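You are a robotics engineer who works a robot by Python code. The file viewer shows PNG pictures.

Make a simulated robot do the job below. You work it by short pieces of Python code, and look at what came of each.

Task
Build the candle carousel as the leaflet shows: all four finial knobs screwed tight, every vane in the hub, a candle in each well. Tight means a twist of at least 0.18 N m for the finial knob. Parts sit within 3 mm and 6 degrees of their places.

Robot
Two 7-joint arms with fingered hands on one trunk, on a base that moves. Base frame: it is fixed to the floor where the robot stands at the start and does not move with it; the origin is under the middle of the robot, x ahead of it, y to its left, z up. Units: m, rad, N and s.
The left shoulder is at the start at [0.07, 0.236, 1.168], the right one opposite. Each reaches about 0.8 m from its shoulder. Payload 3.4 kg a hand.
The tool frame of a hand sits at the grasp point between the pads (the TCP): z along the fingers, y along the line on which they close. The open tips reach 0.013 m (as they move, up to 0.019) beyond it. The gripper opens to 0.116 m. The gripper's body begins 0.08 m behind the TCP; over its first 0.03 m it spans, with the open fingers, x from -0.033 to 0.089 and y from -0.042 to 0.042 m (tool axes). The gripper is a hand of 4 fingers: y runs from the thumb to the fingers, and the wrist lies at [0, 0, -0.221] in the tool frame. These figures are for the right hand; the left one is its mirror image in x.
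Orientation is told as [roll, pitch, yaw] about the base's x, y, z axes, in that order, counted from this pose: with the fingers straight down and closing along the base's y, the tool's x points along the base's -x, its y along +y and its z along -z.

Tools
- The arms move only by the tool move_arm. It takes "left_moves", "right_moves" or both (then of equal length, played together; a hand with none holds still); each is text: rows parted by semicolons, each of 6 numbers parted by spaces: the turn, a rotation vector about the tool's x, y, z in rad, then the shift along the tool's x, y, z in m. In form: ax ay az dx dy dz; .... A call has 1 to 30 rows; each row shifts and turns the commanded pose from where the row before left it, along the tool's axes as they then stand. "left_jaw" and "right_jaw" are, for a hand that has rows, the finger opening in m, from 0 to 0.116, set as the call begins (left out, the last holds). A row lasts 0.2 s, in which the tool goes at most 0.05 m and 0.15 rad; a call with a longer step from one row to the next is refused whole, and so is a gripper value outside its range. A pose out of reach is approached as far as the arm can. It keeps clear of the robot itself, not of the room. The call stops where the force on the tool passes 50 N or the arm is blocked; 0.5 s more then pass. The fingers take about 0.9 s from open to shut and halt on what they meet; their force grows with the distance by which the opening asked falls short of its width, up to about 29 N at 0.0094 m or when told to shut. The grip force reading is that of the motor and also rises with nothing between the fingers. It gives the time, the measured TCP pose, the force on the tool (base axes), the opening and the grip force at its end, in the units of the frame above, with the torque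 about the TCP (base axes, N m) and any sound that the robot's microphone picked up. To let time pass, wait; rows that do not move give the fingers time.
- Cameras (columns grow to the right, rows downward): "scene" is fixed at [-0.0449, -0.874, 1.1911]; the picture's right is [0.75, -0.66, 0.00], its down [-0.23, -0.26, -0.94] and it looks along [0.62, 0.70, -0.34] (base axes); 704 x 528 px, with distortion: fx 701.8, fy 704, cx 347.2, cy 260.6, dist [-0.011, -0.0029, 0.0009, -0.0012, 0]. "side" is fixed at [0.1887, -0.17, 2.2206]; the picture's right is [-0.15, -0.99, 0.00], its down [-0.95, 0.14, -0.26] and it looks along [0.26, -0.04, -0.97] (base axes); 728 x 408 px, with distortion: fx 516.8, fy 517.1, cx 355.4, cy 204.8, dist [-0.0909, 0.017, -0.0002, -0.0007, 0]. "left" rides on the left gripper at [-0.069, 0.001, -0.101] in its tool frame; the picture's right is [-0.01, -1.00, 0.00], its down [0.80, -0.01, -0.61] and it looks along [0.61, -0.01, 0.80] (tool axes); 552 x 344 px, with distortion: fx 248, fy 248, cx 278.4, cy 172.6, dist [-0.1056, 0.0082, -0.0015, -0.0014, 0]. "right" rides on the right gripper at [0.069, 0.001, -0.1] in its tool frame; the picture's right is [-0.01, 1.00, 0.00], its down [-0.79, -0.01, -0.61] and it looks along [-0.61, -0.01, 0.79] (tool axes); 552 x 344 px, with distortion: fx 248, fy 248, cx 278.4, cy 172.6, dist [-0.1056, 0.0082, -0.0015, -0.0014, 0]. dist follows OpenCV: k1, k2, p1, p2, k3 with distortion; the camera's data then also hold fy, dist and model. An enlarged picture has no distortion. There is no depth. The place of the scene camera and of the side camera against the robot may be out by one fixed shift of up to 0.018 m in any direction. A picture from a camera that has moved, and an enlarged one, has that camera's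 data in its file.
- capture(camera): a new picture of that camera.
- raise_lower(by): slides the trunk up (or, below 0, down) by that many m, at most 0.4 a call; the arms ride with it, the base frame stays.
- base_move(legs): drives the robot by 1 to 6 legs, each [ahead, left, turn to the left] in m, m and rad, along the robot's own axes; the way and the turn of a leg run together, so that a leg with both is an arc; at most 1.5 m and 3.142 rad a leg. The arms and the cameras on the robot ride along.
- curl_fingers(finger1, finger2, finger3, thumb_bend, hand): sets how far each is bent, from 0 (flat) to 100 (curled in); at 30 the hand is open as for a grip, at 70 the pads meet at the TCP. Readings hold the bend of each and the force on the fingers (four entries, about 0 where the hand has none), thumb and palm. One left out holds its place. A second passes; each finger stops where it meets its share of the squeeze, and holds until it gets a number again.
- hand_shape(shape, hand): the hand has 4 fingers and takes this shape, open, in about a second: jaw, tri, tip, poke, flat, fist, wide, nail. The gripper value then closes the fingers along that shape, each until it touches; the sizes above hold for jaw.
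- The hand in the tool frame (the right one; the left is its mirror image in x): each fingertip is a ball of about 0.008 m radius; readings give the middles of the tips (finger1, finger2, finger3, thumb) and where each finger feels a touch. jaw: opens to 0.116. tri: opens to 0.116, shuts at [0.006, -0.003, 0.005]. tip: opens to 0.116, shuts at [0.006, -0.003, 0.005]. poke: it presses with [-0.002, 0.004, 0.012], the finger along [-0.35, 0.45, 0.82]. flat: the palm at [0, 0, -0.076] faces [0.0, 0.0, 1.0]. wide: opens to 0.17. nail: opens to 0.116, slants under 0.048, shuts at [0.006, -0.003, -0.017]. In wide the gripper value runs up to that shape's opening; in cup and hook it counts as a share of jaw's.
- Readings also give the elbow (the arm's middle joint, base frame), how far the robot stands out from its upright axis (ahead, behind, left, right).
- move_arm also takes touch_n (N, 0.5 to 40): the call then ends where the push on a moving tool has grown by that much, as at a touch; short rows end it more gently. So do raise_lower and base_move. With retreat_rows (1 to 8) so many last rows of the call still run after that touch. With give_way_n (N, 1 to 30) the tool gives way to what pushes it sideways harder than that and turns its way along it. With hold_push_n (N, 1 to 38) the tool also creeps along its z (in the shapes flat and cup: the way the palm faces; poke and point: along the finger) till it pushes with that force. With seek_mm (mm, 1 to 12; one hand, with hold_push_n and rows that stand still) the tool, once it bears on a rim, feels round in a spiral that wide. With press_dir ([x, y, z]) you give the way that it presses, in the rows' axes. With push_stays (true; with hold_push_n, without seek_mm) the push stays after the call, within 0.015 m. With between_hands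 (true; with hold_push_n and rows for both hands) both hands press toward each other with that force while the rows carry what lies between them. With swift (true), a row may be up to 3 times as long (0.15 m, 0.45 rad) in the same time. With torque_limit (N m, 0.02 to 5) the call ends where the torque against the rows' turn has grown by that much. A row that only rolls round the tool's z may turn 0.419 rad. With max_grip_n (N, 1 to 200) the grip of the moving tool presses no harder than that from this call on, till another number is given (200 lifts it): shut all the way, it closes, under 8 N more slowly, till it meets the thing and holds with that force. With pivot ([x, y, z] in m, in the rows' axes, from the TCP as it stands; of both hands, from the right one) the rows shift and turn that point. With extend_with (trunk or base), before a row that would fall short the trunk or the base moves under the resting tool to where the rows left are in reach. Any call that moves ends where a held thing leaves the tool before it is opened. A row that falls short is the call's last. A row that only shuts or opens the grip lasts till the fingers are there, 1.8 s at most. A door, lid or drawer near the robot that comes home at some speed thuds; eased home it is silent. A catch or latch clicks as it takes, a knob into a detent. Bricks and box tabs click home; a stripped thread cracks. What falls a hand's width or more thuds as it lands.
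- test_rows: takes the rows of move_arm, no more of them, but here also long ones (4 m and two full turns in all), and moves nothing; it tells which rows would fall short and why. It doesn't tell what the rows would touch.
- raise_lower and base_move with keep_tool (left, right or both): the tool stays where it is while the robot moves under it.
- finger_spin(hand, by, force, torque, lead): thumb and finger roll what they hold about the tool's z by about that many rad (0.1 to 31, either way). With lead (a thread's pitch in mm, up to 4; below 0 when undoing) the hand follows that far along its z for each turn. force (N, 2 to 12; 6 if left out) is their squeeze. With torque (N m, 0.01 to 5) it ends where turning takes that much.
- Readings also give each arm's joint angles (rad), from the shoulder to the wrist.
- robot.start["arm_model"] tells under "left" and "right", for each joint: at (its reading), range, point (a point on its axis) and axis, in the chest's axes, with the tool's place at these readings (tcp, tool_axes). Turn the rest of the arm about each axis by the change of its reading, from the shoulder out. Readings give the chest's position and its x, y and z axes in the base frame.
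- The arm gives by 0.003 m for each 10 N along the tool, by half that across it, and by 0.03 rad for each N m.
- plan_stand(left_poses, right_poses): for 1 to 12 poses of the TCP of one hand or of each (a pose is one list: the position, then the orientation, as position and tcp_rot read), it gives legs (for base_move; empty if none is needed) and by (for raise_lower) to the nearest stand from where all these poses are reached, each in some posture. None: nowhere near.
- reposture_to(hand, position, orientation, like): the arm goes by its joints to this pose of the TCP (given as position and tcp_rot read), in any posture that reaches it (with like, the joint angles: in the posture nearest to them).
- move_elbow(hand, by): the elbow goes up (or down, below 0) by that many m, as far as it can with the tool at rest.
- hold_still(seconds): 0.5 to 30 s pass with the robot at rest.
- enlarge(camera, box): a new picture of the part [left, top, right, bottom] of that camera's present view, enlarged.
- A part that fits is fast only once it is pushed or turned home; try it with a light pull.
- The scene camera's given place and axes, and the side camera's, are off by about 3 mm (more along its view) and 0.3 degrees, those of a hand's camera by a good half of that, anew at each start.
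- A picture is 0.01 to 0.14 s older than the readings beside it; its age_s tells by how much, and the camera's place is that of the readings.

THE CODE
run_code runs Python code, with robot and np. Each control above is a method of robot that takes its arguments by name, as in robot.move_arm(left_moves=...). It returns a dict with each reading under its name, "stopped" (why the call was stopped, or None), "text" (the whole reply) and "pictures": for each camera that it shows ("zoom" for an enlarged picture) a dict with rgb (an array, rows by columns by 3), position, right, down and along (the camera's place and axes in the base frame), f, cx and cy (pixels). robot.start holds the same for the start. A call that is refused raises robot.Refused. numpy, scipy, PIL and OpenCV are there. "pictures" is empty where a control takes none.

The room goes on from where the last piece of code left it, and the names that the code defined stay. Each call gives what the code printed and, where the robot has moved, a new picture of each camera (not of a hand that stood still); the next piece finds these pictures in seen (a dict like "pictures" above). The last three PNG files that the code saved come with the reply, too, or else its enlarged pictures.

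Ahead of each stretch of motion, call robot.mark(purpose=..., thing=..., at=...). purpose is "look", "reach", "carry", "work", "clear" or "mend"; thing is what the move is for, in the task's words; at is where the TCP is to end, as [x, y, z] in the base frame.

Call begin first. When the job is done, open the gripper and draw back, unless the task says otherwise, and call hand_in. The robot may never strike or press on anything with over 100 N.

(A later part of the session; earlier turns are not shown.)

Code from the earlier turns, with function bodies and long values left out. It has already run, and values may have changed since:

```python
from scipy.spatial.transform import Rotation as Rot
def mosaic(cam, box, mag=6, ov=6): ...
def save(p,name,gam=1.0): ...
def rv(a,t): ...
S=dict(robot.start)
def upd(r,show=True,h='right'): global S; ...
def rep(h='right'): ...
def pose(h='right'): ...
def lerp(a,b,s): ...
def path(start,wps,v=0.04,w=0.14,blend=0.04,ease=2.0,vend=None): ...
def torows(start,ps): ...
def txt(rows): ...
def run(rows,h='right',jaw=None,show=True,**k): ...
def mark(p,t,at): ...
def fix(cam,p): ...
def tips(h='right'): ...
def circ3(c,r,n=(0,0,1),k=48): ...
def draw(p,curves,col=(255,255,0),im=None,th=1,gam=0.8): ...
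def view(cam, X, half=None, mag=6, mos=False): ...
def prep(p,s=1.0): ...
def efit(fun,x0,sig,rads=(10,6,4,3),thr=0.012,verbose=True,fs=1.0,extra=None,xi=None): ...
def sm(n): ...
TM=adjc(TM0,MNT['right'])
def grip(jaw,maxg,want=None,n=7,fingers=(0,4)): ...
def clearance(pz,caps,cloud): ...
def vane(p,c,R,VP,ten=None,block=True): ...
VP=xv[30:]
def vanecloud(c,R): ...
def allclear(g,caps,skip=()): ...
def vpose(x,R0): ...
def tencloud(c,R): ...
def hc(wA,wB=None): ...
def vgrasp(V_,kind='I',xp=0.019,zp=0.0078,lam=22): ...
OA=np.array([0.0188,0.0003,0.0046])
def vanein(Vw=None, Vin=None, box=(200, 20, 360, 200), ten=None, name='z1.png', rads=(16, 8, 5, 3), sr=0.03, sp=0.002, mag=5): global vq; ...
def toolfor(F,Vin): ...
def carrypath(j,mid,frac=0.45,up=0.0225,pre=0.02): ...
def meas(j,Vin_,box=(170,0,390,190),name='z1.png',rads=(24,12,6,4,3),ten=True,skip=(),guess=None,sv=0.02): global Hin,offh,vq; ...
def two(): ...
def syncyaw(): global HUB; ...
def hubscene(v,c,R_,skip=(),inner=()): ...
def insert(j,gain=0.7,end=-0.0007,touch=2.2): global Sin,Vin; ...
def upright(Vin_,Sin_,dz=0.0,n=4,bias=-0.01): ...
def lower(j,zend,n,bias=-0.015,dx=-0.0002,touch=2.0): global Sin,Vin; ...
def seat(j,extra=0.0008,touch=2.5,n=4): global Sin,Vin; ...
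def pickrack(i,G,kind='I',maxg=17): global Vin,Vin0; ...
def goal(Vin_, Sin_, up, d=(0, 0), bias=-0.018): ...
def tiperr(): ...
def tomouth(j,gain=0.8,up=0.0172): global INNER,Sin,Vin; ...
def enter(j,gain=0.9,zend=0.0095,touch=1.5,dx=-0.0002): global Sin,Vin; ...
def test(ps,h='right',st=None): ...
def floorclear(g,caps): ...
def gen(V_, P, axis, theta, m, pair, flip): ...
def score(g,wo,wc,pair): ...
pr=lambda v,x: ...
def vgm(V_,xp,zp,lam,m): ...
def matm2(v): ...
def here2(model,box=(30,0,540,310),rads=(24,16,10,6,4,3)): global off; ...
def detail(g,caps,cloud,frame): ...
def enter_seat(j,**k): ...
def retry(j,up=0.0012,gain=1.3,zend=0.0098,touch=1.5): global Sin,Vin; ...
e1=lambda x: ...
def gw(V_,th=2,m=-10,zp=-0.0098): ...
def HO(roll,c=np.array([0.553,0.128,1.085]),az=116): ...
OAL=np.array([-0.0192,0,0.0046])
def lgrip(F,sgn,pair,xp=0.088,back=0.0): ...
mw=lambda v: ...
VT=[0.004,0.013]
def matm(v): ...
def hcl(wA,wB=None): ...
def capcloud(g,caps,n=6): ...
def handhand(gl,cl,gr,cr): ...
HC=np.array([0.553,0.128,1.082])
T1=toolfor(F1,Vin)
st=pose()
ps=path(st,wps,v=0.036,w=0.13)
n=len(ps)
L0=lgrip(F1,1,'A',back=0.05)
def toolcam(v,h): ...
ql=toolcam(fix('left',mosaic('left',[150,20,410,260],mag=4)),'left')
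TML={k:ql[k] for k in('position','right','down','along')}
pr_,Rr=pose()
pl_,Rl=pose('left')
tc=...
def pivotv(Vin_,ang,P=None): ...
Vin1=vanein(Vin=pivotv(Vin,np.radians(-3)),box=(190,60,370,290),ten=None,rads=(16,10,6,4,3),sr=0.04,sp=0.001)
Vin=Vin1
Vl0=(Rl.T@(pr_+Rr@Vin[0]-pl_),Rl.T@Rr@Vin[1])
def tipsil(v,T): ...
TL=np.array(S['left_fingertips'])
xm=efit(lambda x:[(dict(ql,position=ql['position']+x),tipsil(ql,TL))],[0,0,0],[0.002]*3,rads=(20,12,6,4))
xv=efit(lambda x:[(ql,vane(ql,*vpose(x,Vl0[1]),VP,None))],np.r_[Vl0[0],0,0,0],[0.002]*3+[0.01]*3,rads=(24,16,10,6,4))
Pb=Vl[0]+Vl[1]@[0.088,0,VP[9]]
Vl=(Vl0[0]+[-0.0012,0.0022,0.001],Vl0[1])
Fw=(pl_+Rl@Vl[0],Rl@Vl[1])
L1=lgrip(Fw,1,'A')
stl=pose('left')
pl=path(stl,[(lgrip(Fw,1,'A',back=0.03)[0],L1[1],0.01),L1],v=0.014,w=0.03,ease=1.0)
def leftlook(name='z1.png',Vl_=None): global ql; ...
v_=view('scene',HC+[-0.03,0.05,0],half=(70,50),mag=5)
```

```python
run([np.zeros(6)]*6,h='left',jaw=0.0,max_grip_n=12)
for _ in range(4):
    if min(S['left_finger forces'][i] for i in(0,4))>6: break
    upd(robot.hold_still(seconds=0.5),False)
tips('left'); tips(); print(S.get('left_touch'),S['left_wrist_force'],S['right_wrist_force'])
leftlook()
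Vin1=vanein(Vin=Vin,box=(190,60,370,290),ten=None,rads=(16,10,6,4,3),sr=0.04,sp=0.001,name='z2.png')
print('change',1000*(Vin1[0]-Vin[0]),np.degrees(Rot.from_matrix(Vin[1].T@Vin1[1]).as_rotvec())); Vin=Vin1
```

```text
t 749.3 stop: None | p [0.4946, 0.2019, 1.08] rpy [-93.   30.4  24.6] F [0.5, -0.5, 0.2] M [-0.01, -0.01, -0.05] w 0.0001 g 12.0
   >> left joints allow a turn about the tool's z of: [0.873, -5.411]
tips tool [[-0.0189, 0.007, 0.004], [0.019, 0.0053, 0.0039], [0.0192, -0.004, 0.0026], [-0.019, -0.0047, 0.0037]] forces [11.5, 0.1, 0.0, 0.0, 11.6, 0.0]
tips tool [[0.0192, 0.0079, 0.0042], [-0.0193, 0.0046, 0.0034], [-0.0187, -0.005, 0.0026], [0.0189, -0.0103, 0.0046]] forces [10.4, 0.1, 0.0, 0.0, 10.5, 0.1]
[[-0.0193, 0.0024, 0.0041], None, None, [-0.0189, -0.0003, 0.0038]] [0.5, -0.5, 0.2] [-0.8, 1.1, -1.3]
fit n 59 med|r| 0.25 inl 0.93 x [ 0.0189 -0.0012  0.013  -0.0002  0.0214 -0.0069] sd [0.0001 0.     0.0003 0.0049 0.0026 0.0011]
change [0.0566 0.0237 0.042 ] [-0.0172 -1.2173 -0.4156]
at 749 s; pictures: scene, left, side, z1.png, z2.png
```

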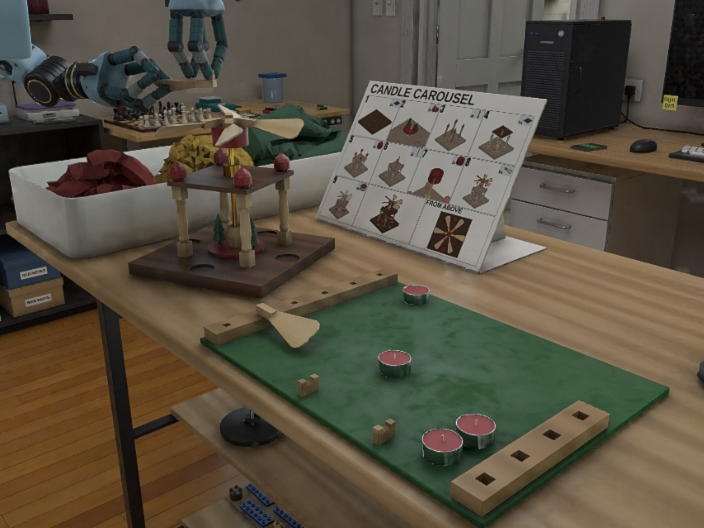

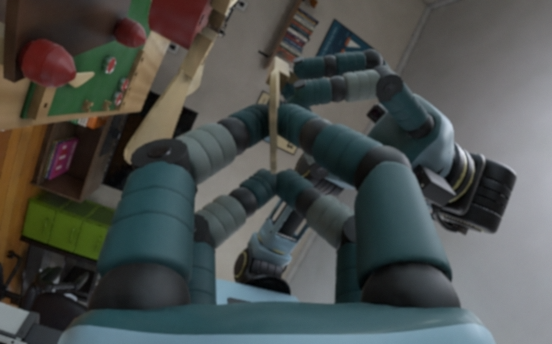

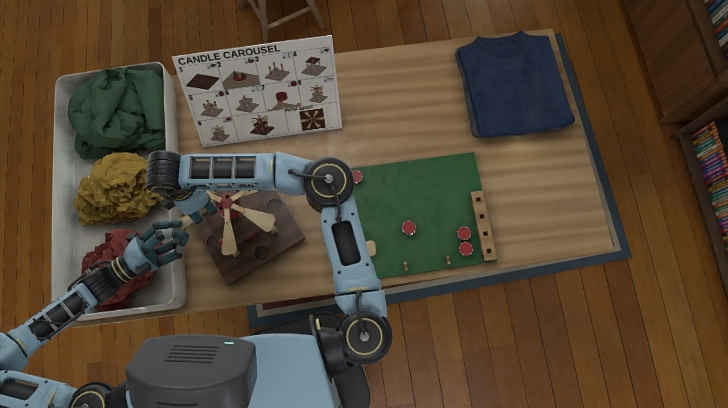

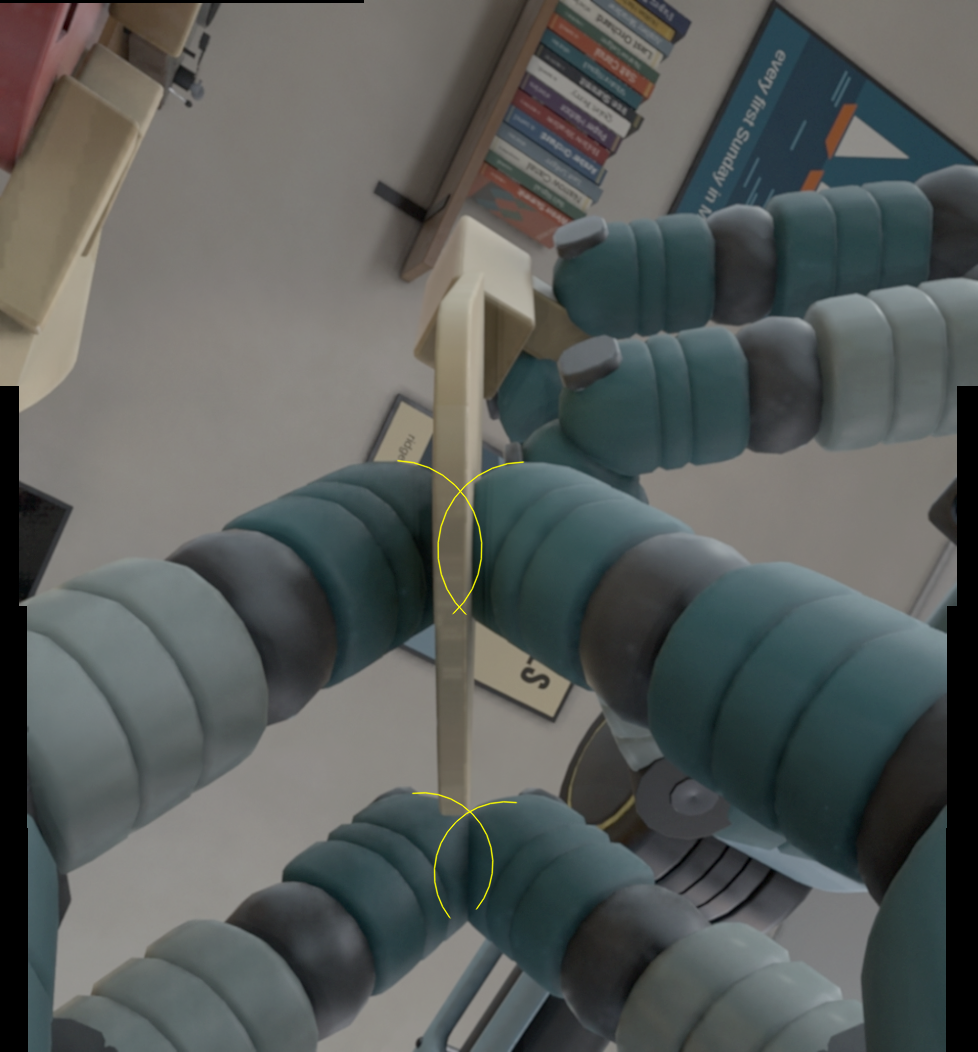

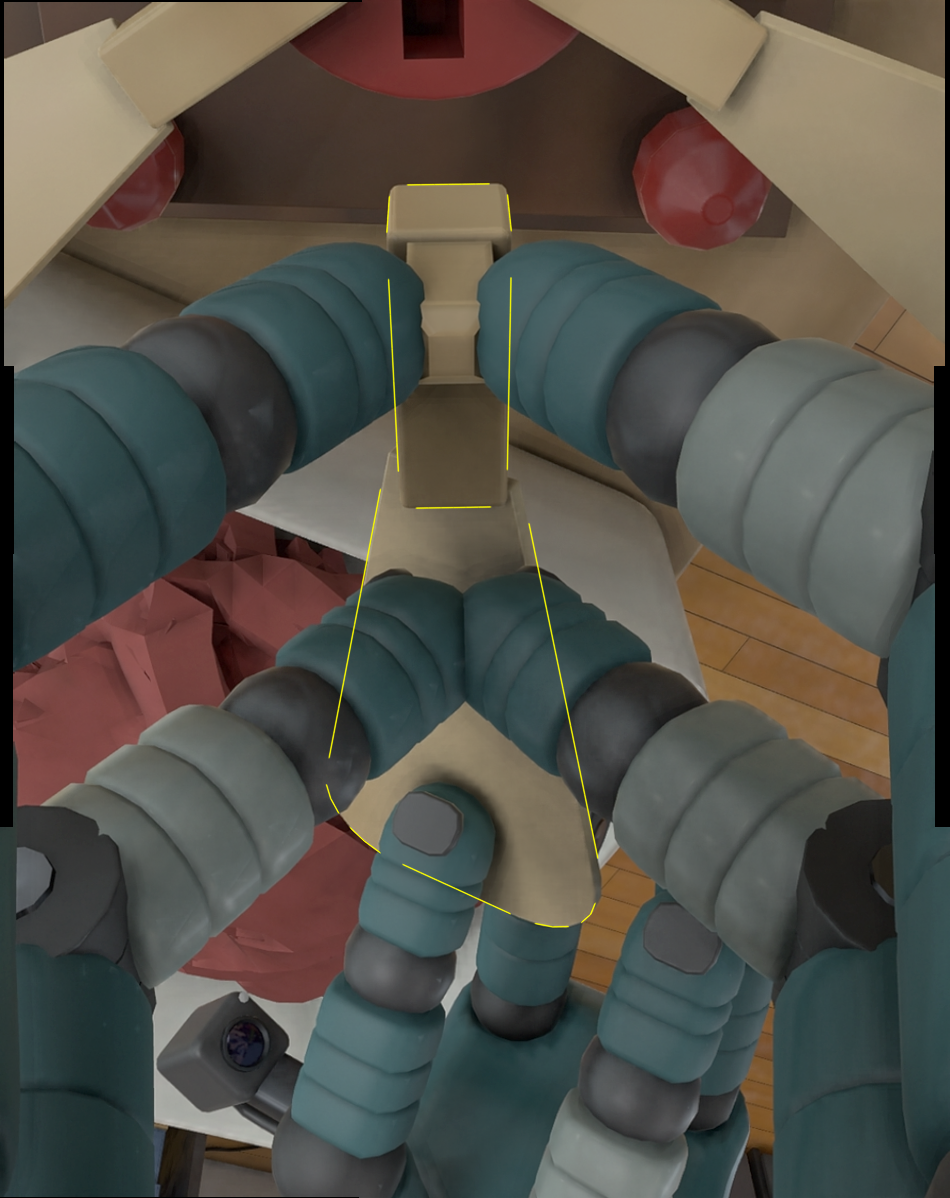

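```python
mark('mend','vane',pose()[0]+[0,0,0.04])
run([np.zeros(6)]*2,jaw=0.022); tips(); tips('left')
Vin1=vanein(Vin=Vin,box=(190,40,370,290),ten=VT,rads=(30,20,12,6,4,3),sr=0.05,sp=0.003,name='z1.png')
print('change',1000*(Vin1[0]-Vin[0]),np.degrees(Rot.from_matrix(Vin[1].T@Vin1[1]).as_rotvec())); Vin=Vin1
pr_,Rr=pose(); pl_,Rl=pose('left'); Vl=(Rl.T@(pr_+Rr@Vin[0]-pl_),Rl.T@Rr@Vin[1]); print('left pinch in vane',1000*Vl[1].T@(OAL-Vl[0]))
```

```text
t 750.6 stop: None | p [0.5426, 0.1437, 1.0962] rpy [  1.8   0.4 117.1] F [0.8, -0.7, 0.4] M [0.01, -0.03, -0.02] w 0.0226 g 0.1
   >> right joints allow a turn about the tool's z of: [2.094, -3.84]
tips tool [[0.0191, 0.0194, 0.0052], [-0.0189, 0.0191, 0.0038], [-0.0197, -0.0191, 0.0044], [0.0182, -0.0192, 0.0036]] forces [0.0, 0.1, 0.0, 0.0, 0.1, 0.0]
tips tool [[-0.0189, 0.007, 0.004], [0.019, 0.0053, 0.0039], [0.0192, -0.004, 0.0026], [-0.019, -0.0047, 0.0037]] forces [11.9, 0.0, 0.1, 0.1, 11.9, 0.0]
fit n 96 med|r| 0.37 inl 0.92 x [ 0.0182 -0.0013  0.0139  0.0011 -0.0063 -0.0025] sd [0.0001 0.     0.0003 0.0026 0.0024 0.001 ]
change [-0.7274 -0.1681  0.8587] [-0.0716  0.3658 -0.1302]
left pinch in vane [87.5846 -0.7554  6.8992]
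at 751 s; pictures: scene, right, side, z1.png
```

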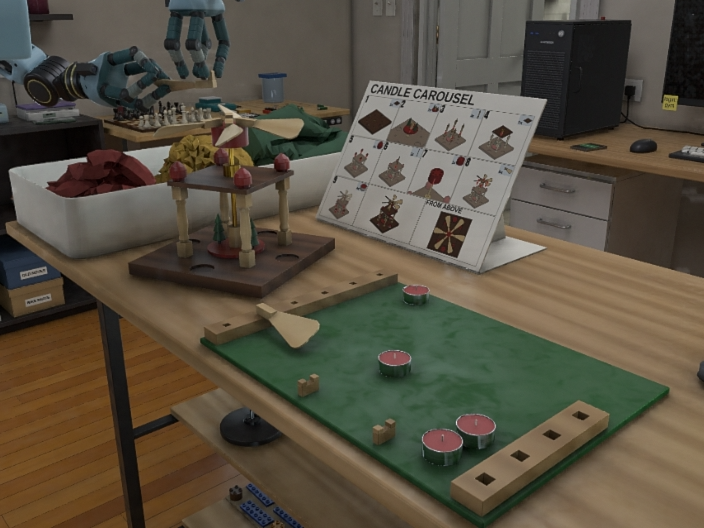

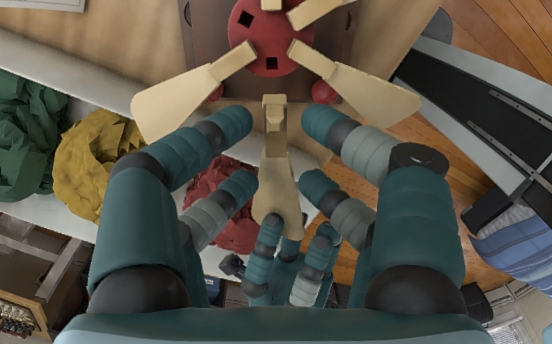

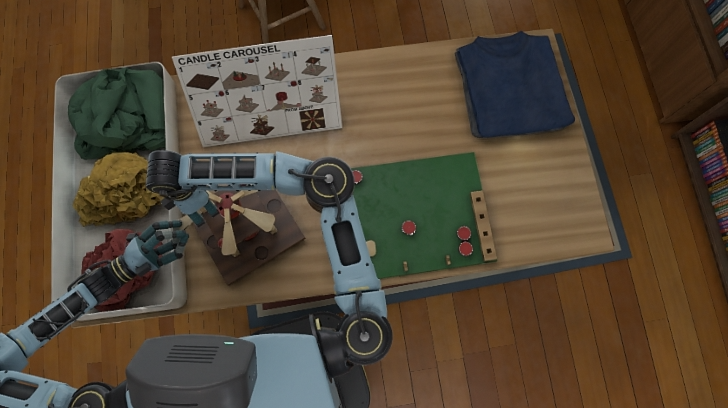

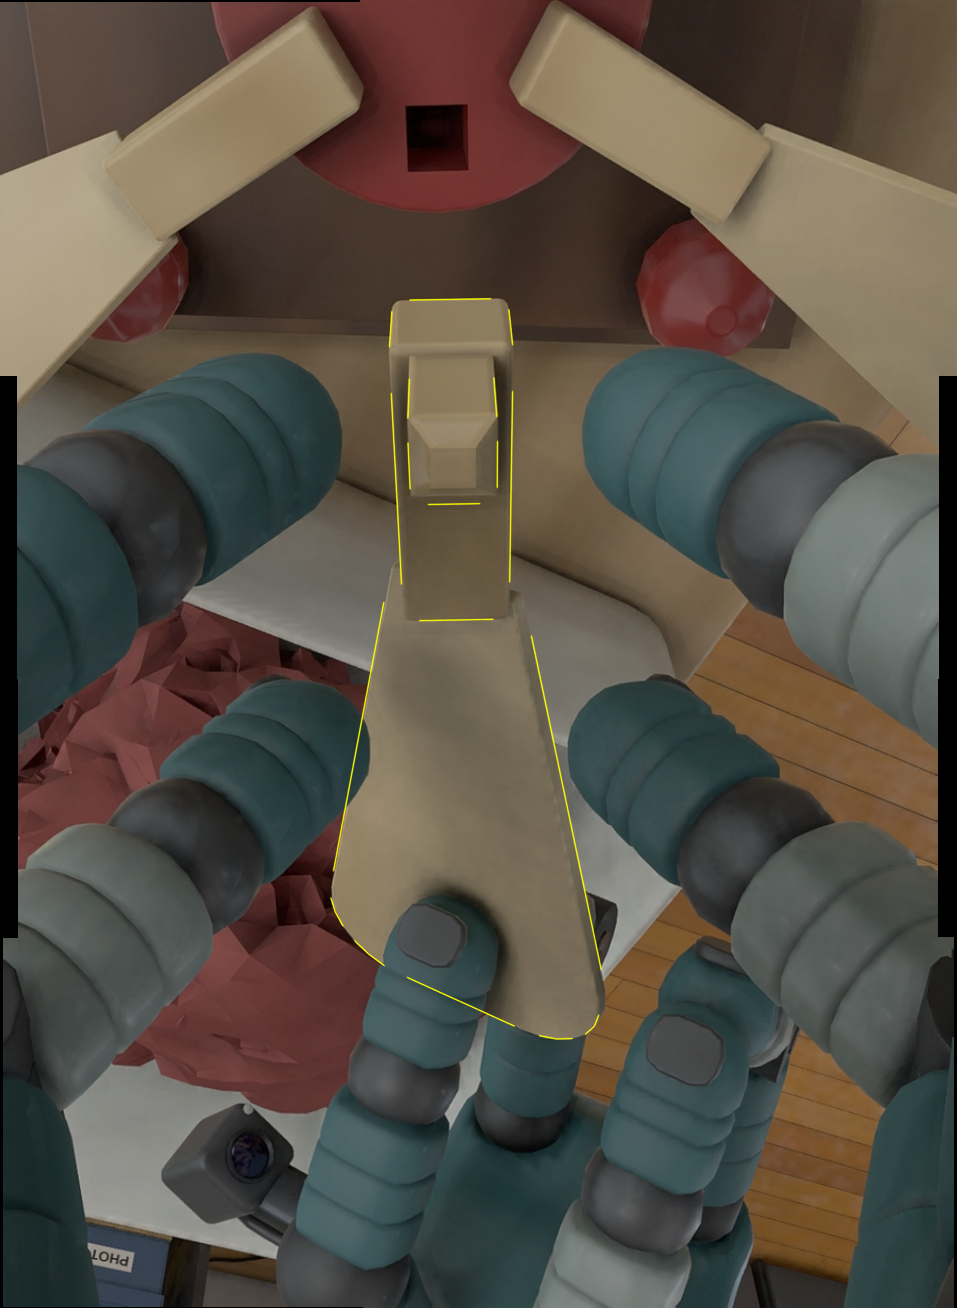

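```python
F0=(pr_+Rr@Vin[0],Rr@Vin[1]); F2=HO(0,np.array([0.553,0.128,1.067]))
ax0=F0[0]+F0[1]@[0.04,0,0.0057]; ax2=F2[0]+F2[1]@[0.04,0,0.0057]
Rrel=F0[1]@rv([1,0,0],np.pi); dRf=Rot.from_matrix(Rrel.T@F2[1]).as_rotvec()
N=29; ss=np.r_[0,0,np.cumsum(np.minimum(1,np.minimum(np.arange(1,N-1),np.arange(N-2,0,-1))/4.))]; ss/=ss[-1]
pl=[];Fs=[]
for s in ss:
    Rv_=F0[1]@rv([1,0,0],np.pi*s)@Rot.from_rotvec(dRf*s).as_matrix(); c_=ax0+(ax2-ax0)*s-Rv_@[0.04,0,0.0057]; Fs.append((c_,Rv_)); pl.append(toolfor((c_,Rv_),Vl))
G2=vgrasp(F2,'I',0.0205,0.0075,27); hov=(G2[0]+[0,0,0.024],G2[1]); st=pose(); stl=pose('left')
ps=path(st,[(st[0]+[0,0,0.022],st[1],0.012),hov],v=0.008,w=0.05,ease=1.0); ps=ps+[ps[-1]]*(N-len(ps)); print(len(ps))
for g,l,F in list(zip(ps,pl,Fs))[::2]:
    vc=np.vstack([vanecloud(*F),tencloud(*F)])
    print('vane-right',round(1000*clearance(g,hc(0.022),vc)),'hands',round(1000*handhand(l,hcl(0.0),g,hc(0.022))),allclear(l,hcl(0.0))[0],allclear(g,hc(0.022))[0],'camz',round((l[0]+l[1]@[-0.069,0,-0.1])[2],3))
print('at grip',round(1000*handhand(pl[-1],hcl(0.0),G2,hc(0.022))),max(np.linalg.norm(r_[:3]) for r_ in torows(stl,pl)))
print(robot.test_rows(right_moves=txt(torows(st,ps)),left_moves=txt(torows(stl,pl)))['text'][:300])
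```

```text
29
vane-right 5 hands 34 ('m3', 82.4) ('m1', 62.7) camz 1.04
vane-right 9 hands 35 ('m3', 83.2) ('m1', 75.6) camz 1.039
vane-right 8 hands 31 ('m3', 87.8) ('m1', 76.4) camz 1.032
vane-right 7 hands 27 ('m3', 87.0) ('m1', 74.7) camz 1.023
vane-right 6 hands 24 ('m1', 86.8) ('m1', 72.5) camz 1.016
vane-right 8 hands 21 ('m1', 85.7) ('m1', 70.6) camz 1.014
vane-right 11 hands 20 ('m1', 83.6) ('m1', 69.4) camz 1.015
vane-right 13 hands 20 ('m1', 82.5) ('m1', 69.4) camz 1.02
vane-right 13 hands 19 ('m1', 82.8) ('m1', 69.4) camz 1.029
vane-right 14 hands 21 ('m1', 75.9) ('m1', 69.4) camz 1.04
vane-right 15 hands 25 ('m1', 70.3) ('m1', 69.4) camz 1.053
vane-right 15 hands 32 ('m1', 64.5) ('m1', 69.4) camz 1.067
vane-right 14 hands 33 ('m1', 60.4) ('m1', 69.4) camz 1.081
vane-right 14 hands 33 ('m1', 59.0) ('m1', 69.4) camz 1.093
vane-right 14 hands 32 ('m1', 59.0) ('m1', 69.4) camz 1.097
at grip 20 0.13044047736906167
every row is in reach
left fingertips at the last pose, as now bent (base frame): [[0.52, 0.208, 1.081], [0.547, 0.223, 1.06], [0.543, 0.221, 1.051], [0.514, 0.205, 1.07]]
right fingertips at the last pose, as now bent (base frame): [[0.527, 0.139, 1.097], [0.512, 0.169, 1.115], [0.546, 0.186, 1.114
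at 751 s; pictures: scene, side
```

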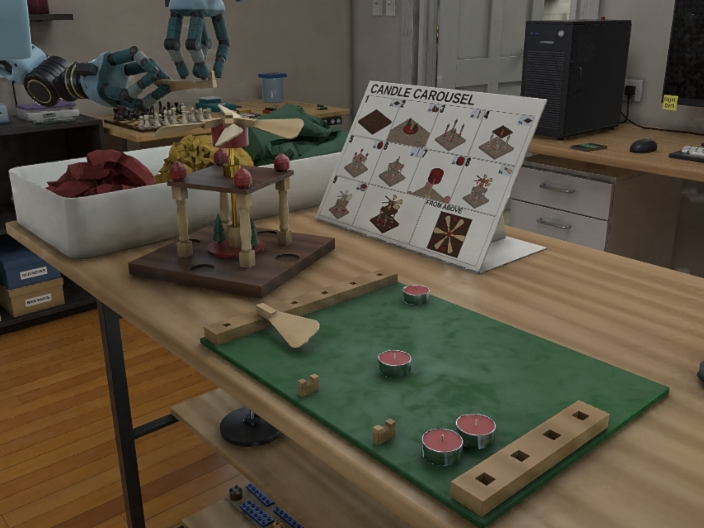

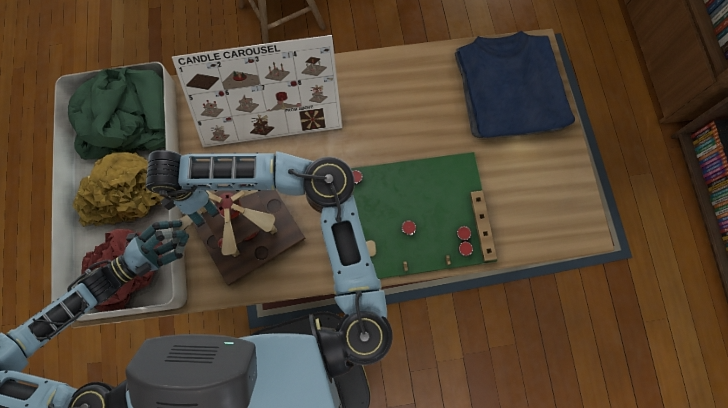

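```python
hov=(G2[0]+[0,0,0.028],G2[1])
ps=path(st,[(st[0]+[0,0,0.028],st[1],0.012),hov],v=0.01,w=0.045,ease=1.0); ps=ps+[ps[-1]]*(N-len(ps))
print(min(round(1000*clearance(g,hc(0.022),np.vstack([vanecloud(*F),tencloud(*F)]))) for g,F in list(zip(ps,Fs))[1:]))
mark('mend','vane',hov[0])
r=upd(robot.move_arm(right_moves=txt(torows(st,ps)),left_moves=txt(torows(stl,pl)))); rep('left'); tips('left')
pr_,Rr=pose(); pl_,Rl=pose('left'); Vg=(Rr.T@(pl_+Rl@Vl[0]-pr_),Rr.T@Rl@Vl[1])
vq=fix('right',mosaic('right',[170,0,390,220],mag=5)); vq.update(TM); prep(vq); save(draw(vq,vane(vq,*Vg,VP,VT)),'z1.png')
v_=view('scene',HC+[-0.03,0.05,0],half=(70,50),mag=5); save(v_['rgb'],'z2.png',gam=0.7)
```

```text
8
t 756.9 stop: None | p [0.5383, 0.1592, 1.1152] rpy [  0.  -27.  116.1] F [-0.2, 0.1, 0.3] M [0.0, -0.02, 0.03] w 0.023 g 0.1
   >> left joints allow a turn about the tool's z of: [5.236, -2.094] / right joints allow a turn about the tool's z of: [2.094, -3.84]
t 756.9 stop: None | p [0.5304, 0.2184, 1.0638] rpy [  90.9  -29.9 -153.3] F [-0.7, -1.5, -0.3] M [-0.03, -0.02, 0.02] w 0.0001 g 11.7
   >> left joints allow a turn about the tool's z of: [5.236, -2.094] / right joints allow a turn about the tool's z of: [2.094, -3.84]
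tips tool [[-0.0192, 0.007, 0.0042], [0.019, 0.0053, 0.0039], [0.0192, -0.004, 0.0026], [-0.0193, -0.0061, 0.0047]] forces [11.3, 0.0, 0.0, 0.0, 11.3, 0.1]
at 757 s; pictures: scene, right, left, side, z1.png, z2.png
```

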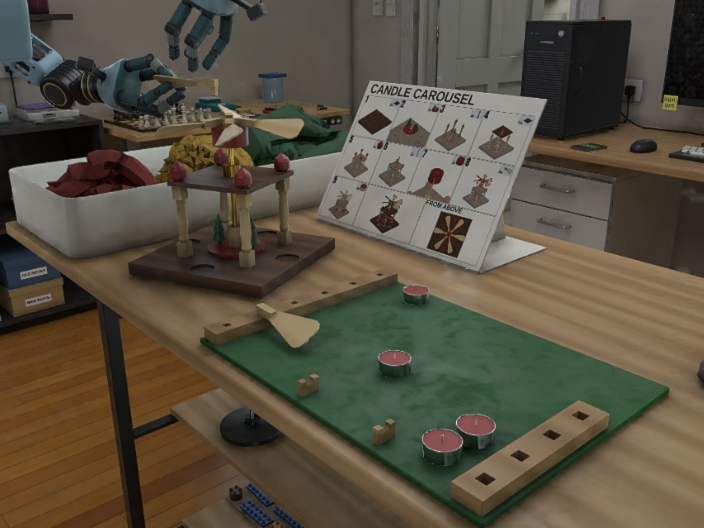

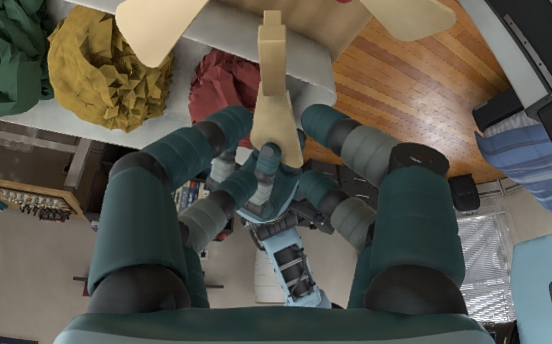

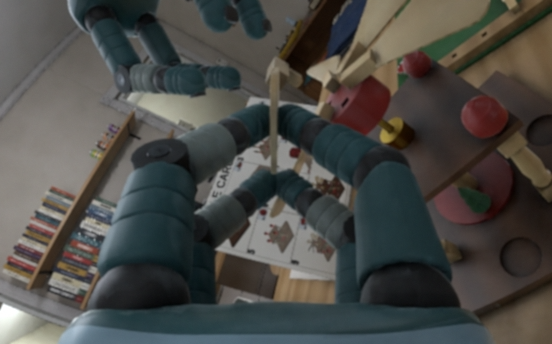

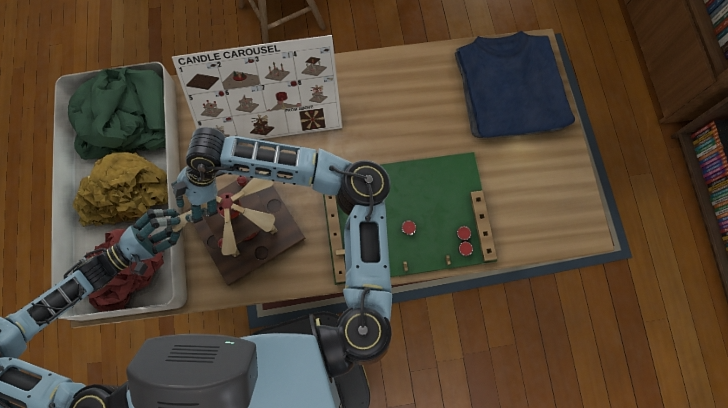

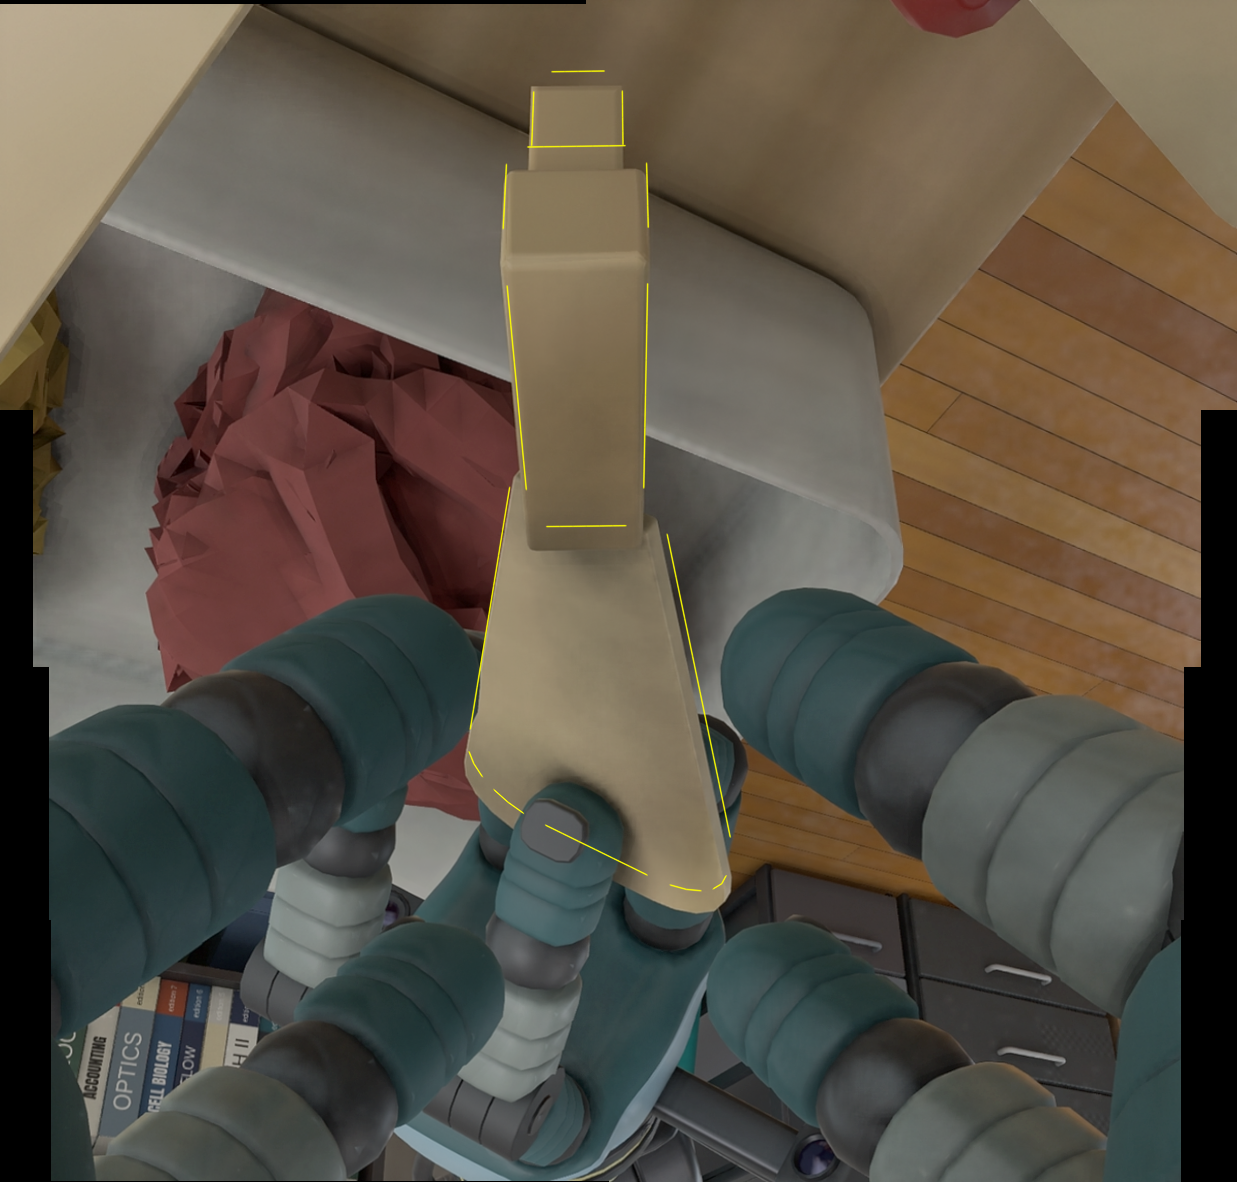

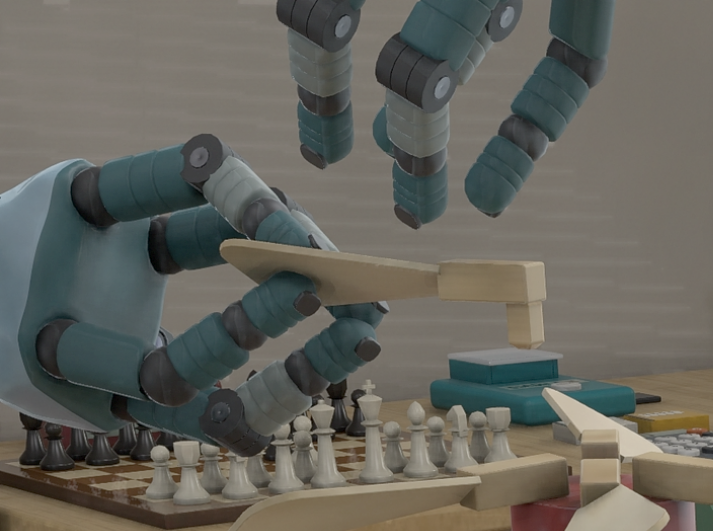

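```python
Vg2=(Vg[0]+Vg[1]@[0.001,0,0.0025],Vg[1])
Vin=vanein(Vin=Vg2,box=(170,0,390,220),ten=VT,rads=(24,16,10,6,4,3),sr=0.03,sp=0.003,name='z2.png')
print('vs kin',1000*Vg[1].T@(Vin[0]-Vg[0]),np.degrees(Rot.from_matrix(Vg[1].T@Vin[1]).as_rotvec()))
st=pose(); Fw=(st[0]+st[1]@Vin[0],st[1]@Vin[1]); G2=vgrasp(Fw,'I',0.0205,0.0072,27)
ps=path(st,[(G2[0]+Fw[1][:,2]*0.012,G2[1],0.005),G2],v=0.008,w=0.03,ease=1.0); print(test(ps)[:40])
mark('reach','vane',G2[0])
run(torows(st,ps),touch_n=3); tips()
st=pose(); Vg=(st[1].T@(Fw[0]-st[0]),st[1].T@Fw[1])
Vin=vanein(Vin=Vg,box=(190,20,370,200),ten=VT,rads=(24,16,10,6,4,3),sr=0.03,sp=0.002)
print('pair A in vane',1000*Vin[1].T@(OA-Vin[0]))
```

```text
fit n 85 med|r| 0.52 inl 0.8 x [ 0.0526 -0.0019  0.0232  0.0017 -0.0005  0.0041] sd [0.0001 0.     0.0004 0.0026 0.0028 0.0016]
vs kin [-0.5899 -0.0288  4.1214] [ 0.0215 -0.0281 -0.2534]
every row is in reach
right fingertips a
t 758.5 stop: None | p [0.5411, 0.1602, 1.0906] rpy [  0.1 -26.9 115.5] F [-0.3, -0.2, 0.2] M [0.0, 0.03, 0.02] w 0.023 g 0.1
   >> right joints allow a turn about the tool's z of: [2.967, -3.84]
tips tool [[0.0191, 0.0194, 0.0052], [-0.0189, 0.0191, 0.0038], [-0.0197, -0.0191, 0.0044], [0.0182, -0.0192, 0.0036]] forces [0.0, 0.0, 0.0, 0.0, 0.0, 0.0]
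fit n 86 med|r| 0.38 inl 0.88 x [ 0.0398  0.0006  0.0024  0.0002 -0.0009  0.001 ] sd [0.0001 0.     0.0003 0.0025 0.0017 0.0016]
pair A in vane [19.7924 -0.459   7.4906]
at 759 s; pictures: scene, right, side, z2.png, z1.png
```

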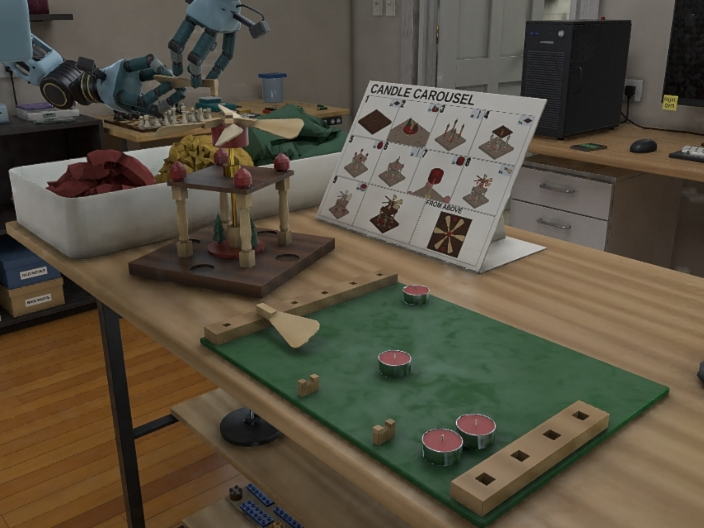

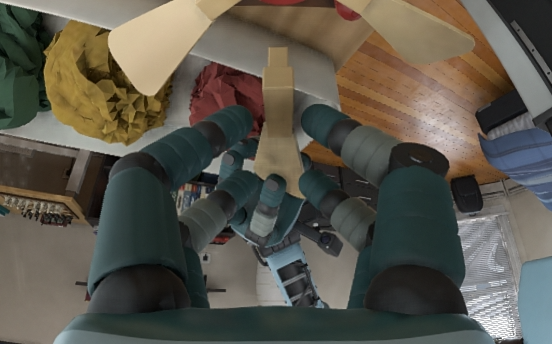

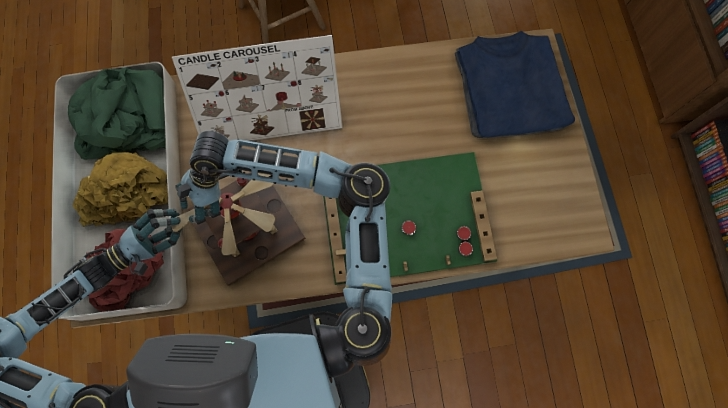

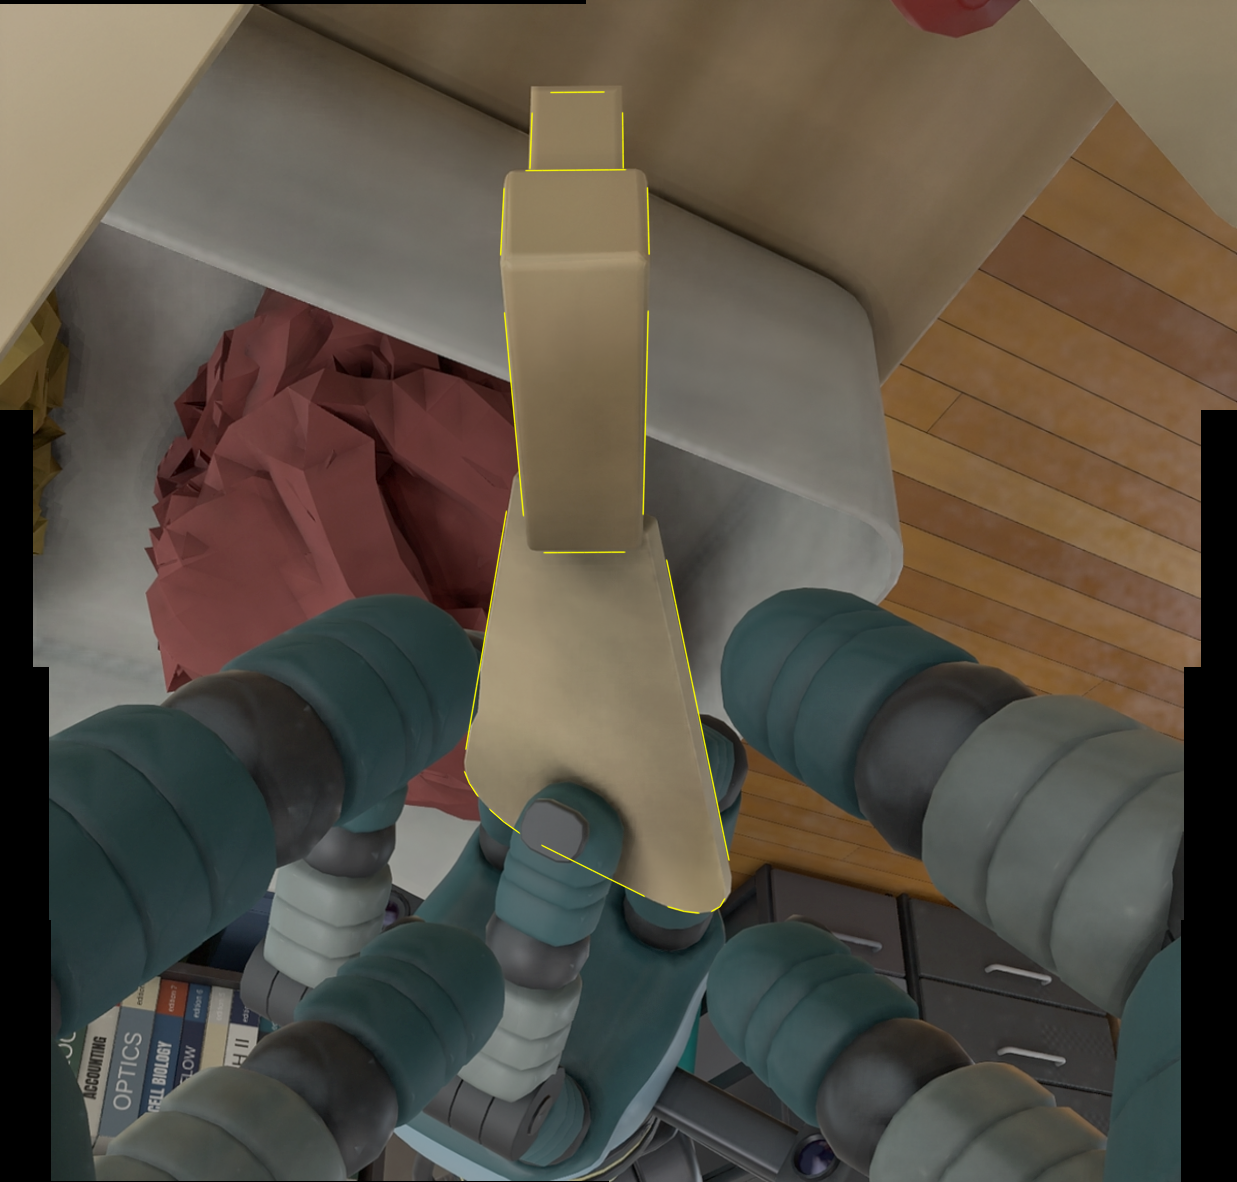

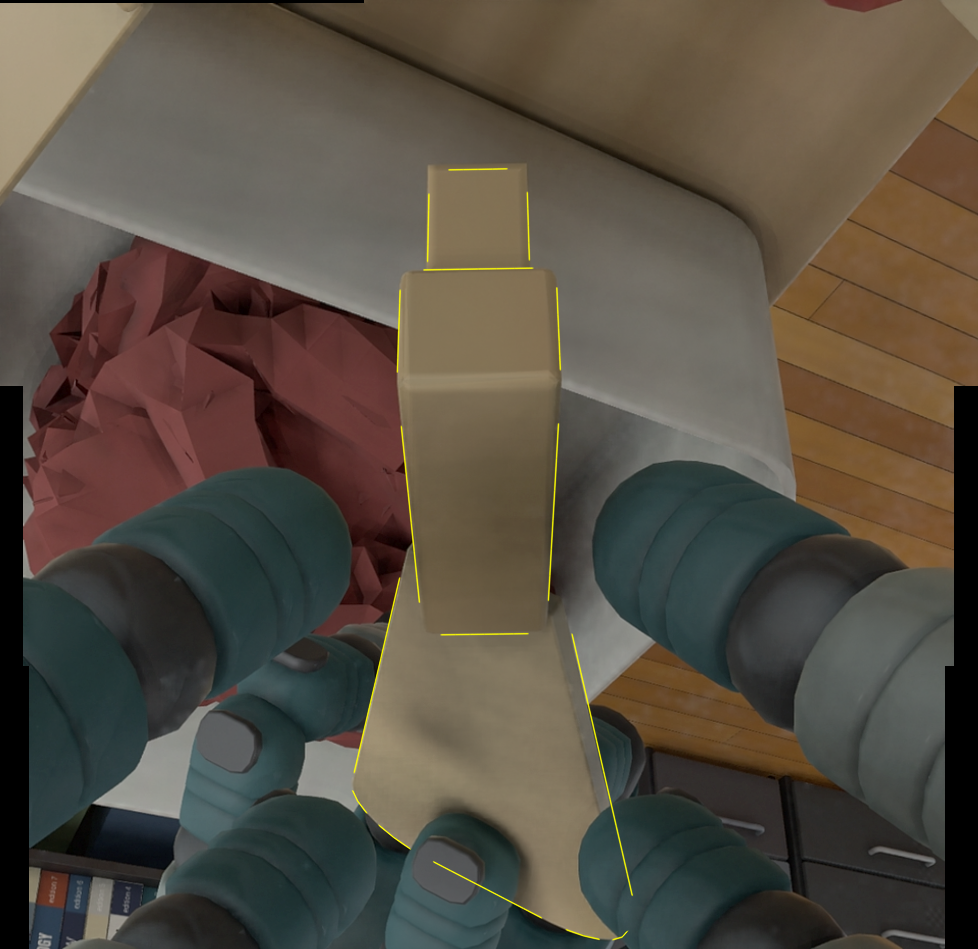

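```python
VT=[0.004,0.0135]
ok=grip(0.003,17,n=6); print(S.get('right_touch'))
Vin1=vanein(Vin=Vin,box=(190,20,370,200),ten=VT,rads=(16,10,6,4,3),sr=0.03,sp=0.001,name=None); Vin=Vin1
e=1000*Vin[1].T@(OA-Vin[0]); print('pair A in vane',e)
if ok and 4.5<e[2]<9:
    stl=pose('left'); Lb=(stl[0]-stl[1][:,2]*0.11,stl[1])
    pl=path(stl,[Lb],v=0.035,ease=1.0); print(test(pl,'left')[:40])
    mark('clear','vane',Lb[0])
    run([np.zeros(6)]*2,h='left',jaw=0.02); tips('left'); tips()
    if max(S['left_finger forces'])<0.6:
        run(torows(stl,pl),h='left',jaw=0.024)
    Vin1=vanein(Vin=Vin,box=(190,20,370,200),ten=VT,rads=(16,10,6,4,3),sr=0.03,sp=0.001)
    print('change',1000*(Vin1[0]-Vin[0]),np.degrees(Rot.from_matrix(Vin[1].T@Vin1[1]).as_rotvec()),'pair A in vane',1000*Vin1[1].T@(OA-Vin1[0])); Vin=Vin1
    print(S['stands out'],S['trunk travel left (down, up)'])
```

```text
t 760.7 stop: None | p [0.541, 0.1602, 1.0906] rpy [  0.1 -26.9 115.5] F [-0.3, 0.6, -0.3] M [-0.02, 0.02, -0.01] w 0.0083 g 16.0
   >> right joints allow a turn about the tool's z of: [2.967, -3.84]
tips tool [[0.0202, 0.0112, 0.0039], [-0.0188, 0.007, 0.0021], [-0.0191, -0.0048, 0.002], [0.0183, -0.0105, 0.0039]] forces [15.4, 0.1, 0.1, 0.1, 15.1, 0.1]
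[[0.0172, 0.006, 0.0033], None, None, [0.0201, -0.006, 0.0041]]
fit n 76 med|r| 0.57 inl 0.82 x [ 0.0393 -0.0009  0.0024  0.0018  0.0059 -0.018 ] sd [0.0001 0.     0.0003 0.0027 0.002  0.0016]
pair A in vane [19.3044  0.7517  7.4202]
every row is in reach
left fingertips at
t 762.0 stop: None | p [0.5304, 0.2184, 1.0636] rpy [  90.9  -29.9 -153.3] F [-0.4, 0.7, 0.3] M [0.01, 0.03, -0.04] w 0.0195 g 0.0
   >> left joints allow a turn about the tool's z of: [5.236, -2.094]
tips tool [[-0.019, 0.0175, 0.0053], [0.0191, 0.0179, 0.0042], [0.0189, -0.0168, 0.0054], [-0.0185, -0.0183, 0.0045]] forces [0.0, 0.1, 0.0, 0.0, 0.0, 0.1]
tips tool [[0.019, 0.0114, 0.0049], [-0.0188, 0.007, 0.0021], [-0.0191, -0.0048, 0.002], [0.0183, -0.0105, 0.0039]] forces [15.2, 0.0, 0.0, 0.1, 15.1, 0.1]
t 763.6 stop: None | p [0.4793, 0.3165, 1.0607] rpy [  90.8  -29.9 -153.3] F [-0.8, -0.1, -0.2] M [0.02, -0.02, 0.0] w 0.0237 g 0.1
   >> left joints allow a turn about the tool's z of: [4.189, -1.92]
fit n 75 med|r| 0.6 inl 0.84 x [ 0.0393 -0.0008  0.0025  0.0234  0.0038  0.0085] sd [0.0001 0.     0.0003 0.0031 0.0021 0.0018]
change [0.0013 0.1434 0.1413] [-0.9666  0.2489 -1.0418] pair A in vane [19.1919  0.8298  7.6409]
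[0.535, 0.263, 0.567, 0.382] [-0.798, 0.142]
at 764 s; pictures: scene, right, left, side, z1.png
```

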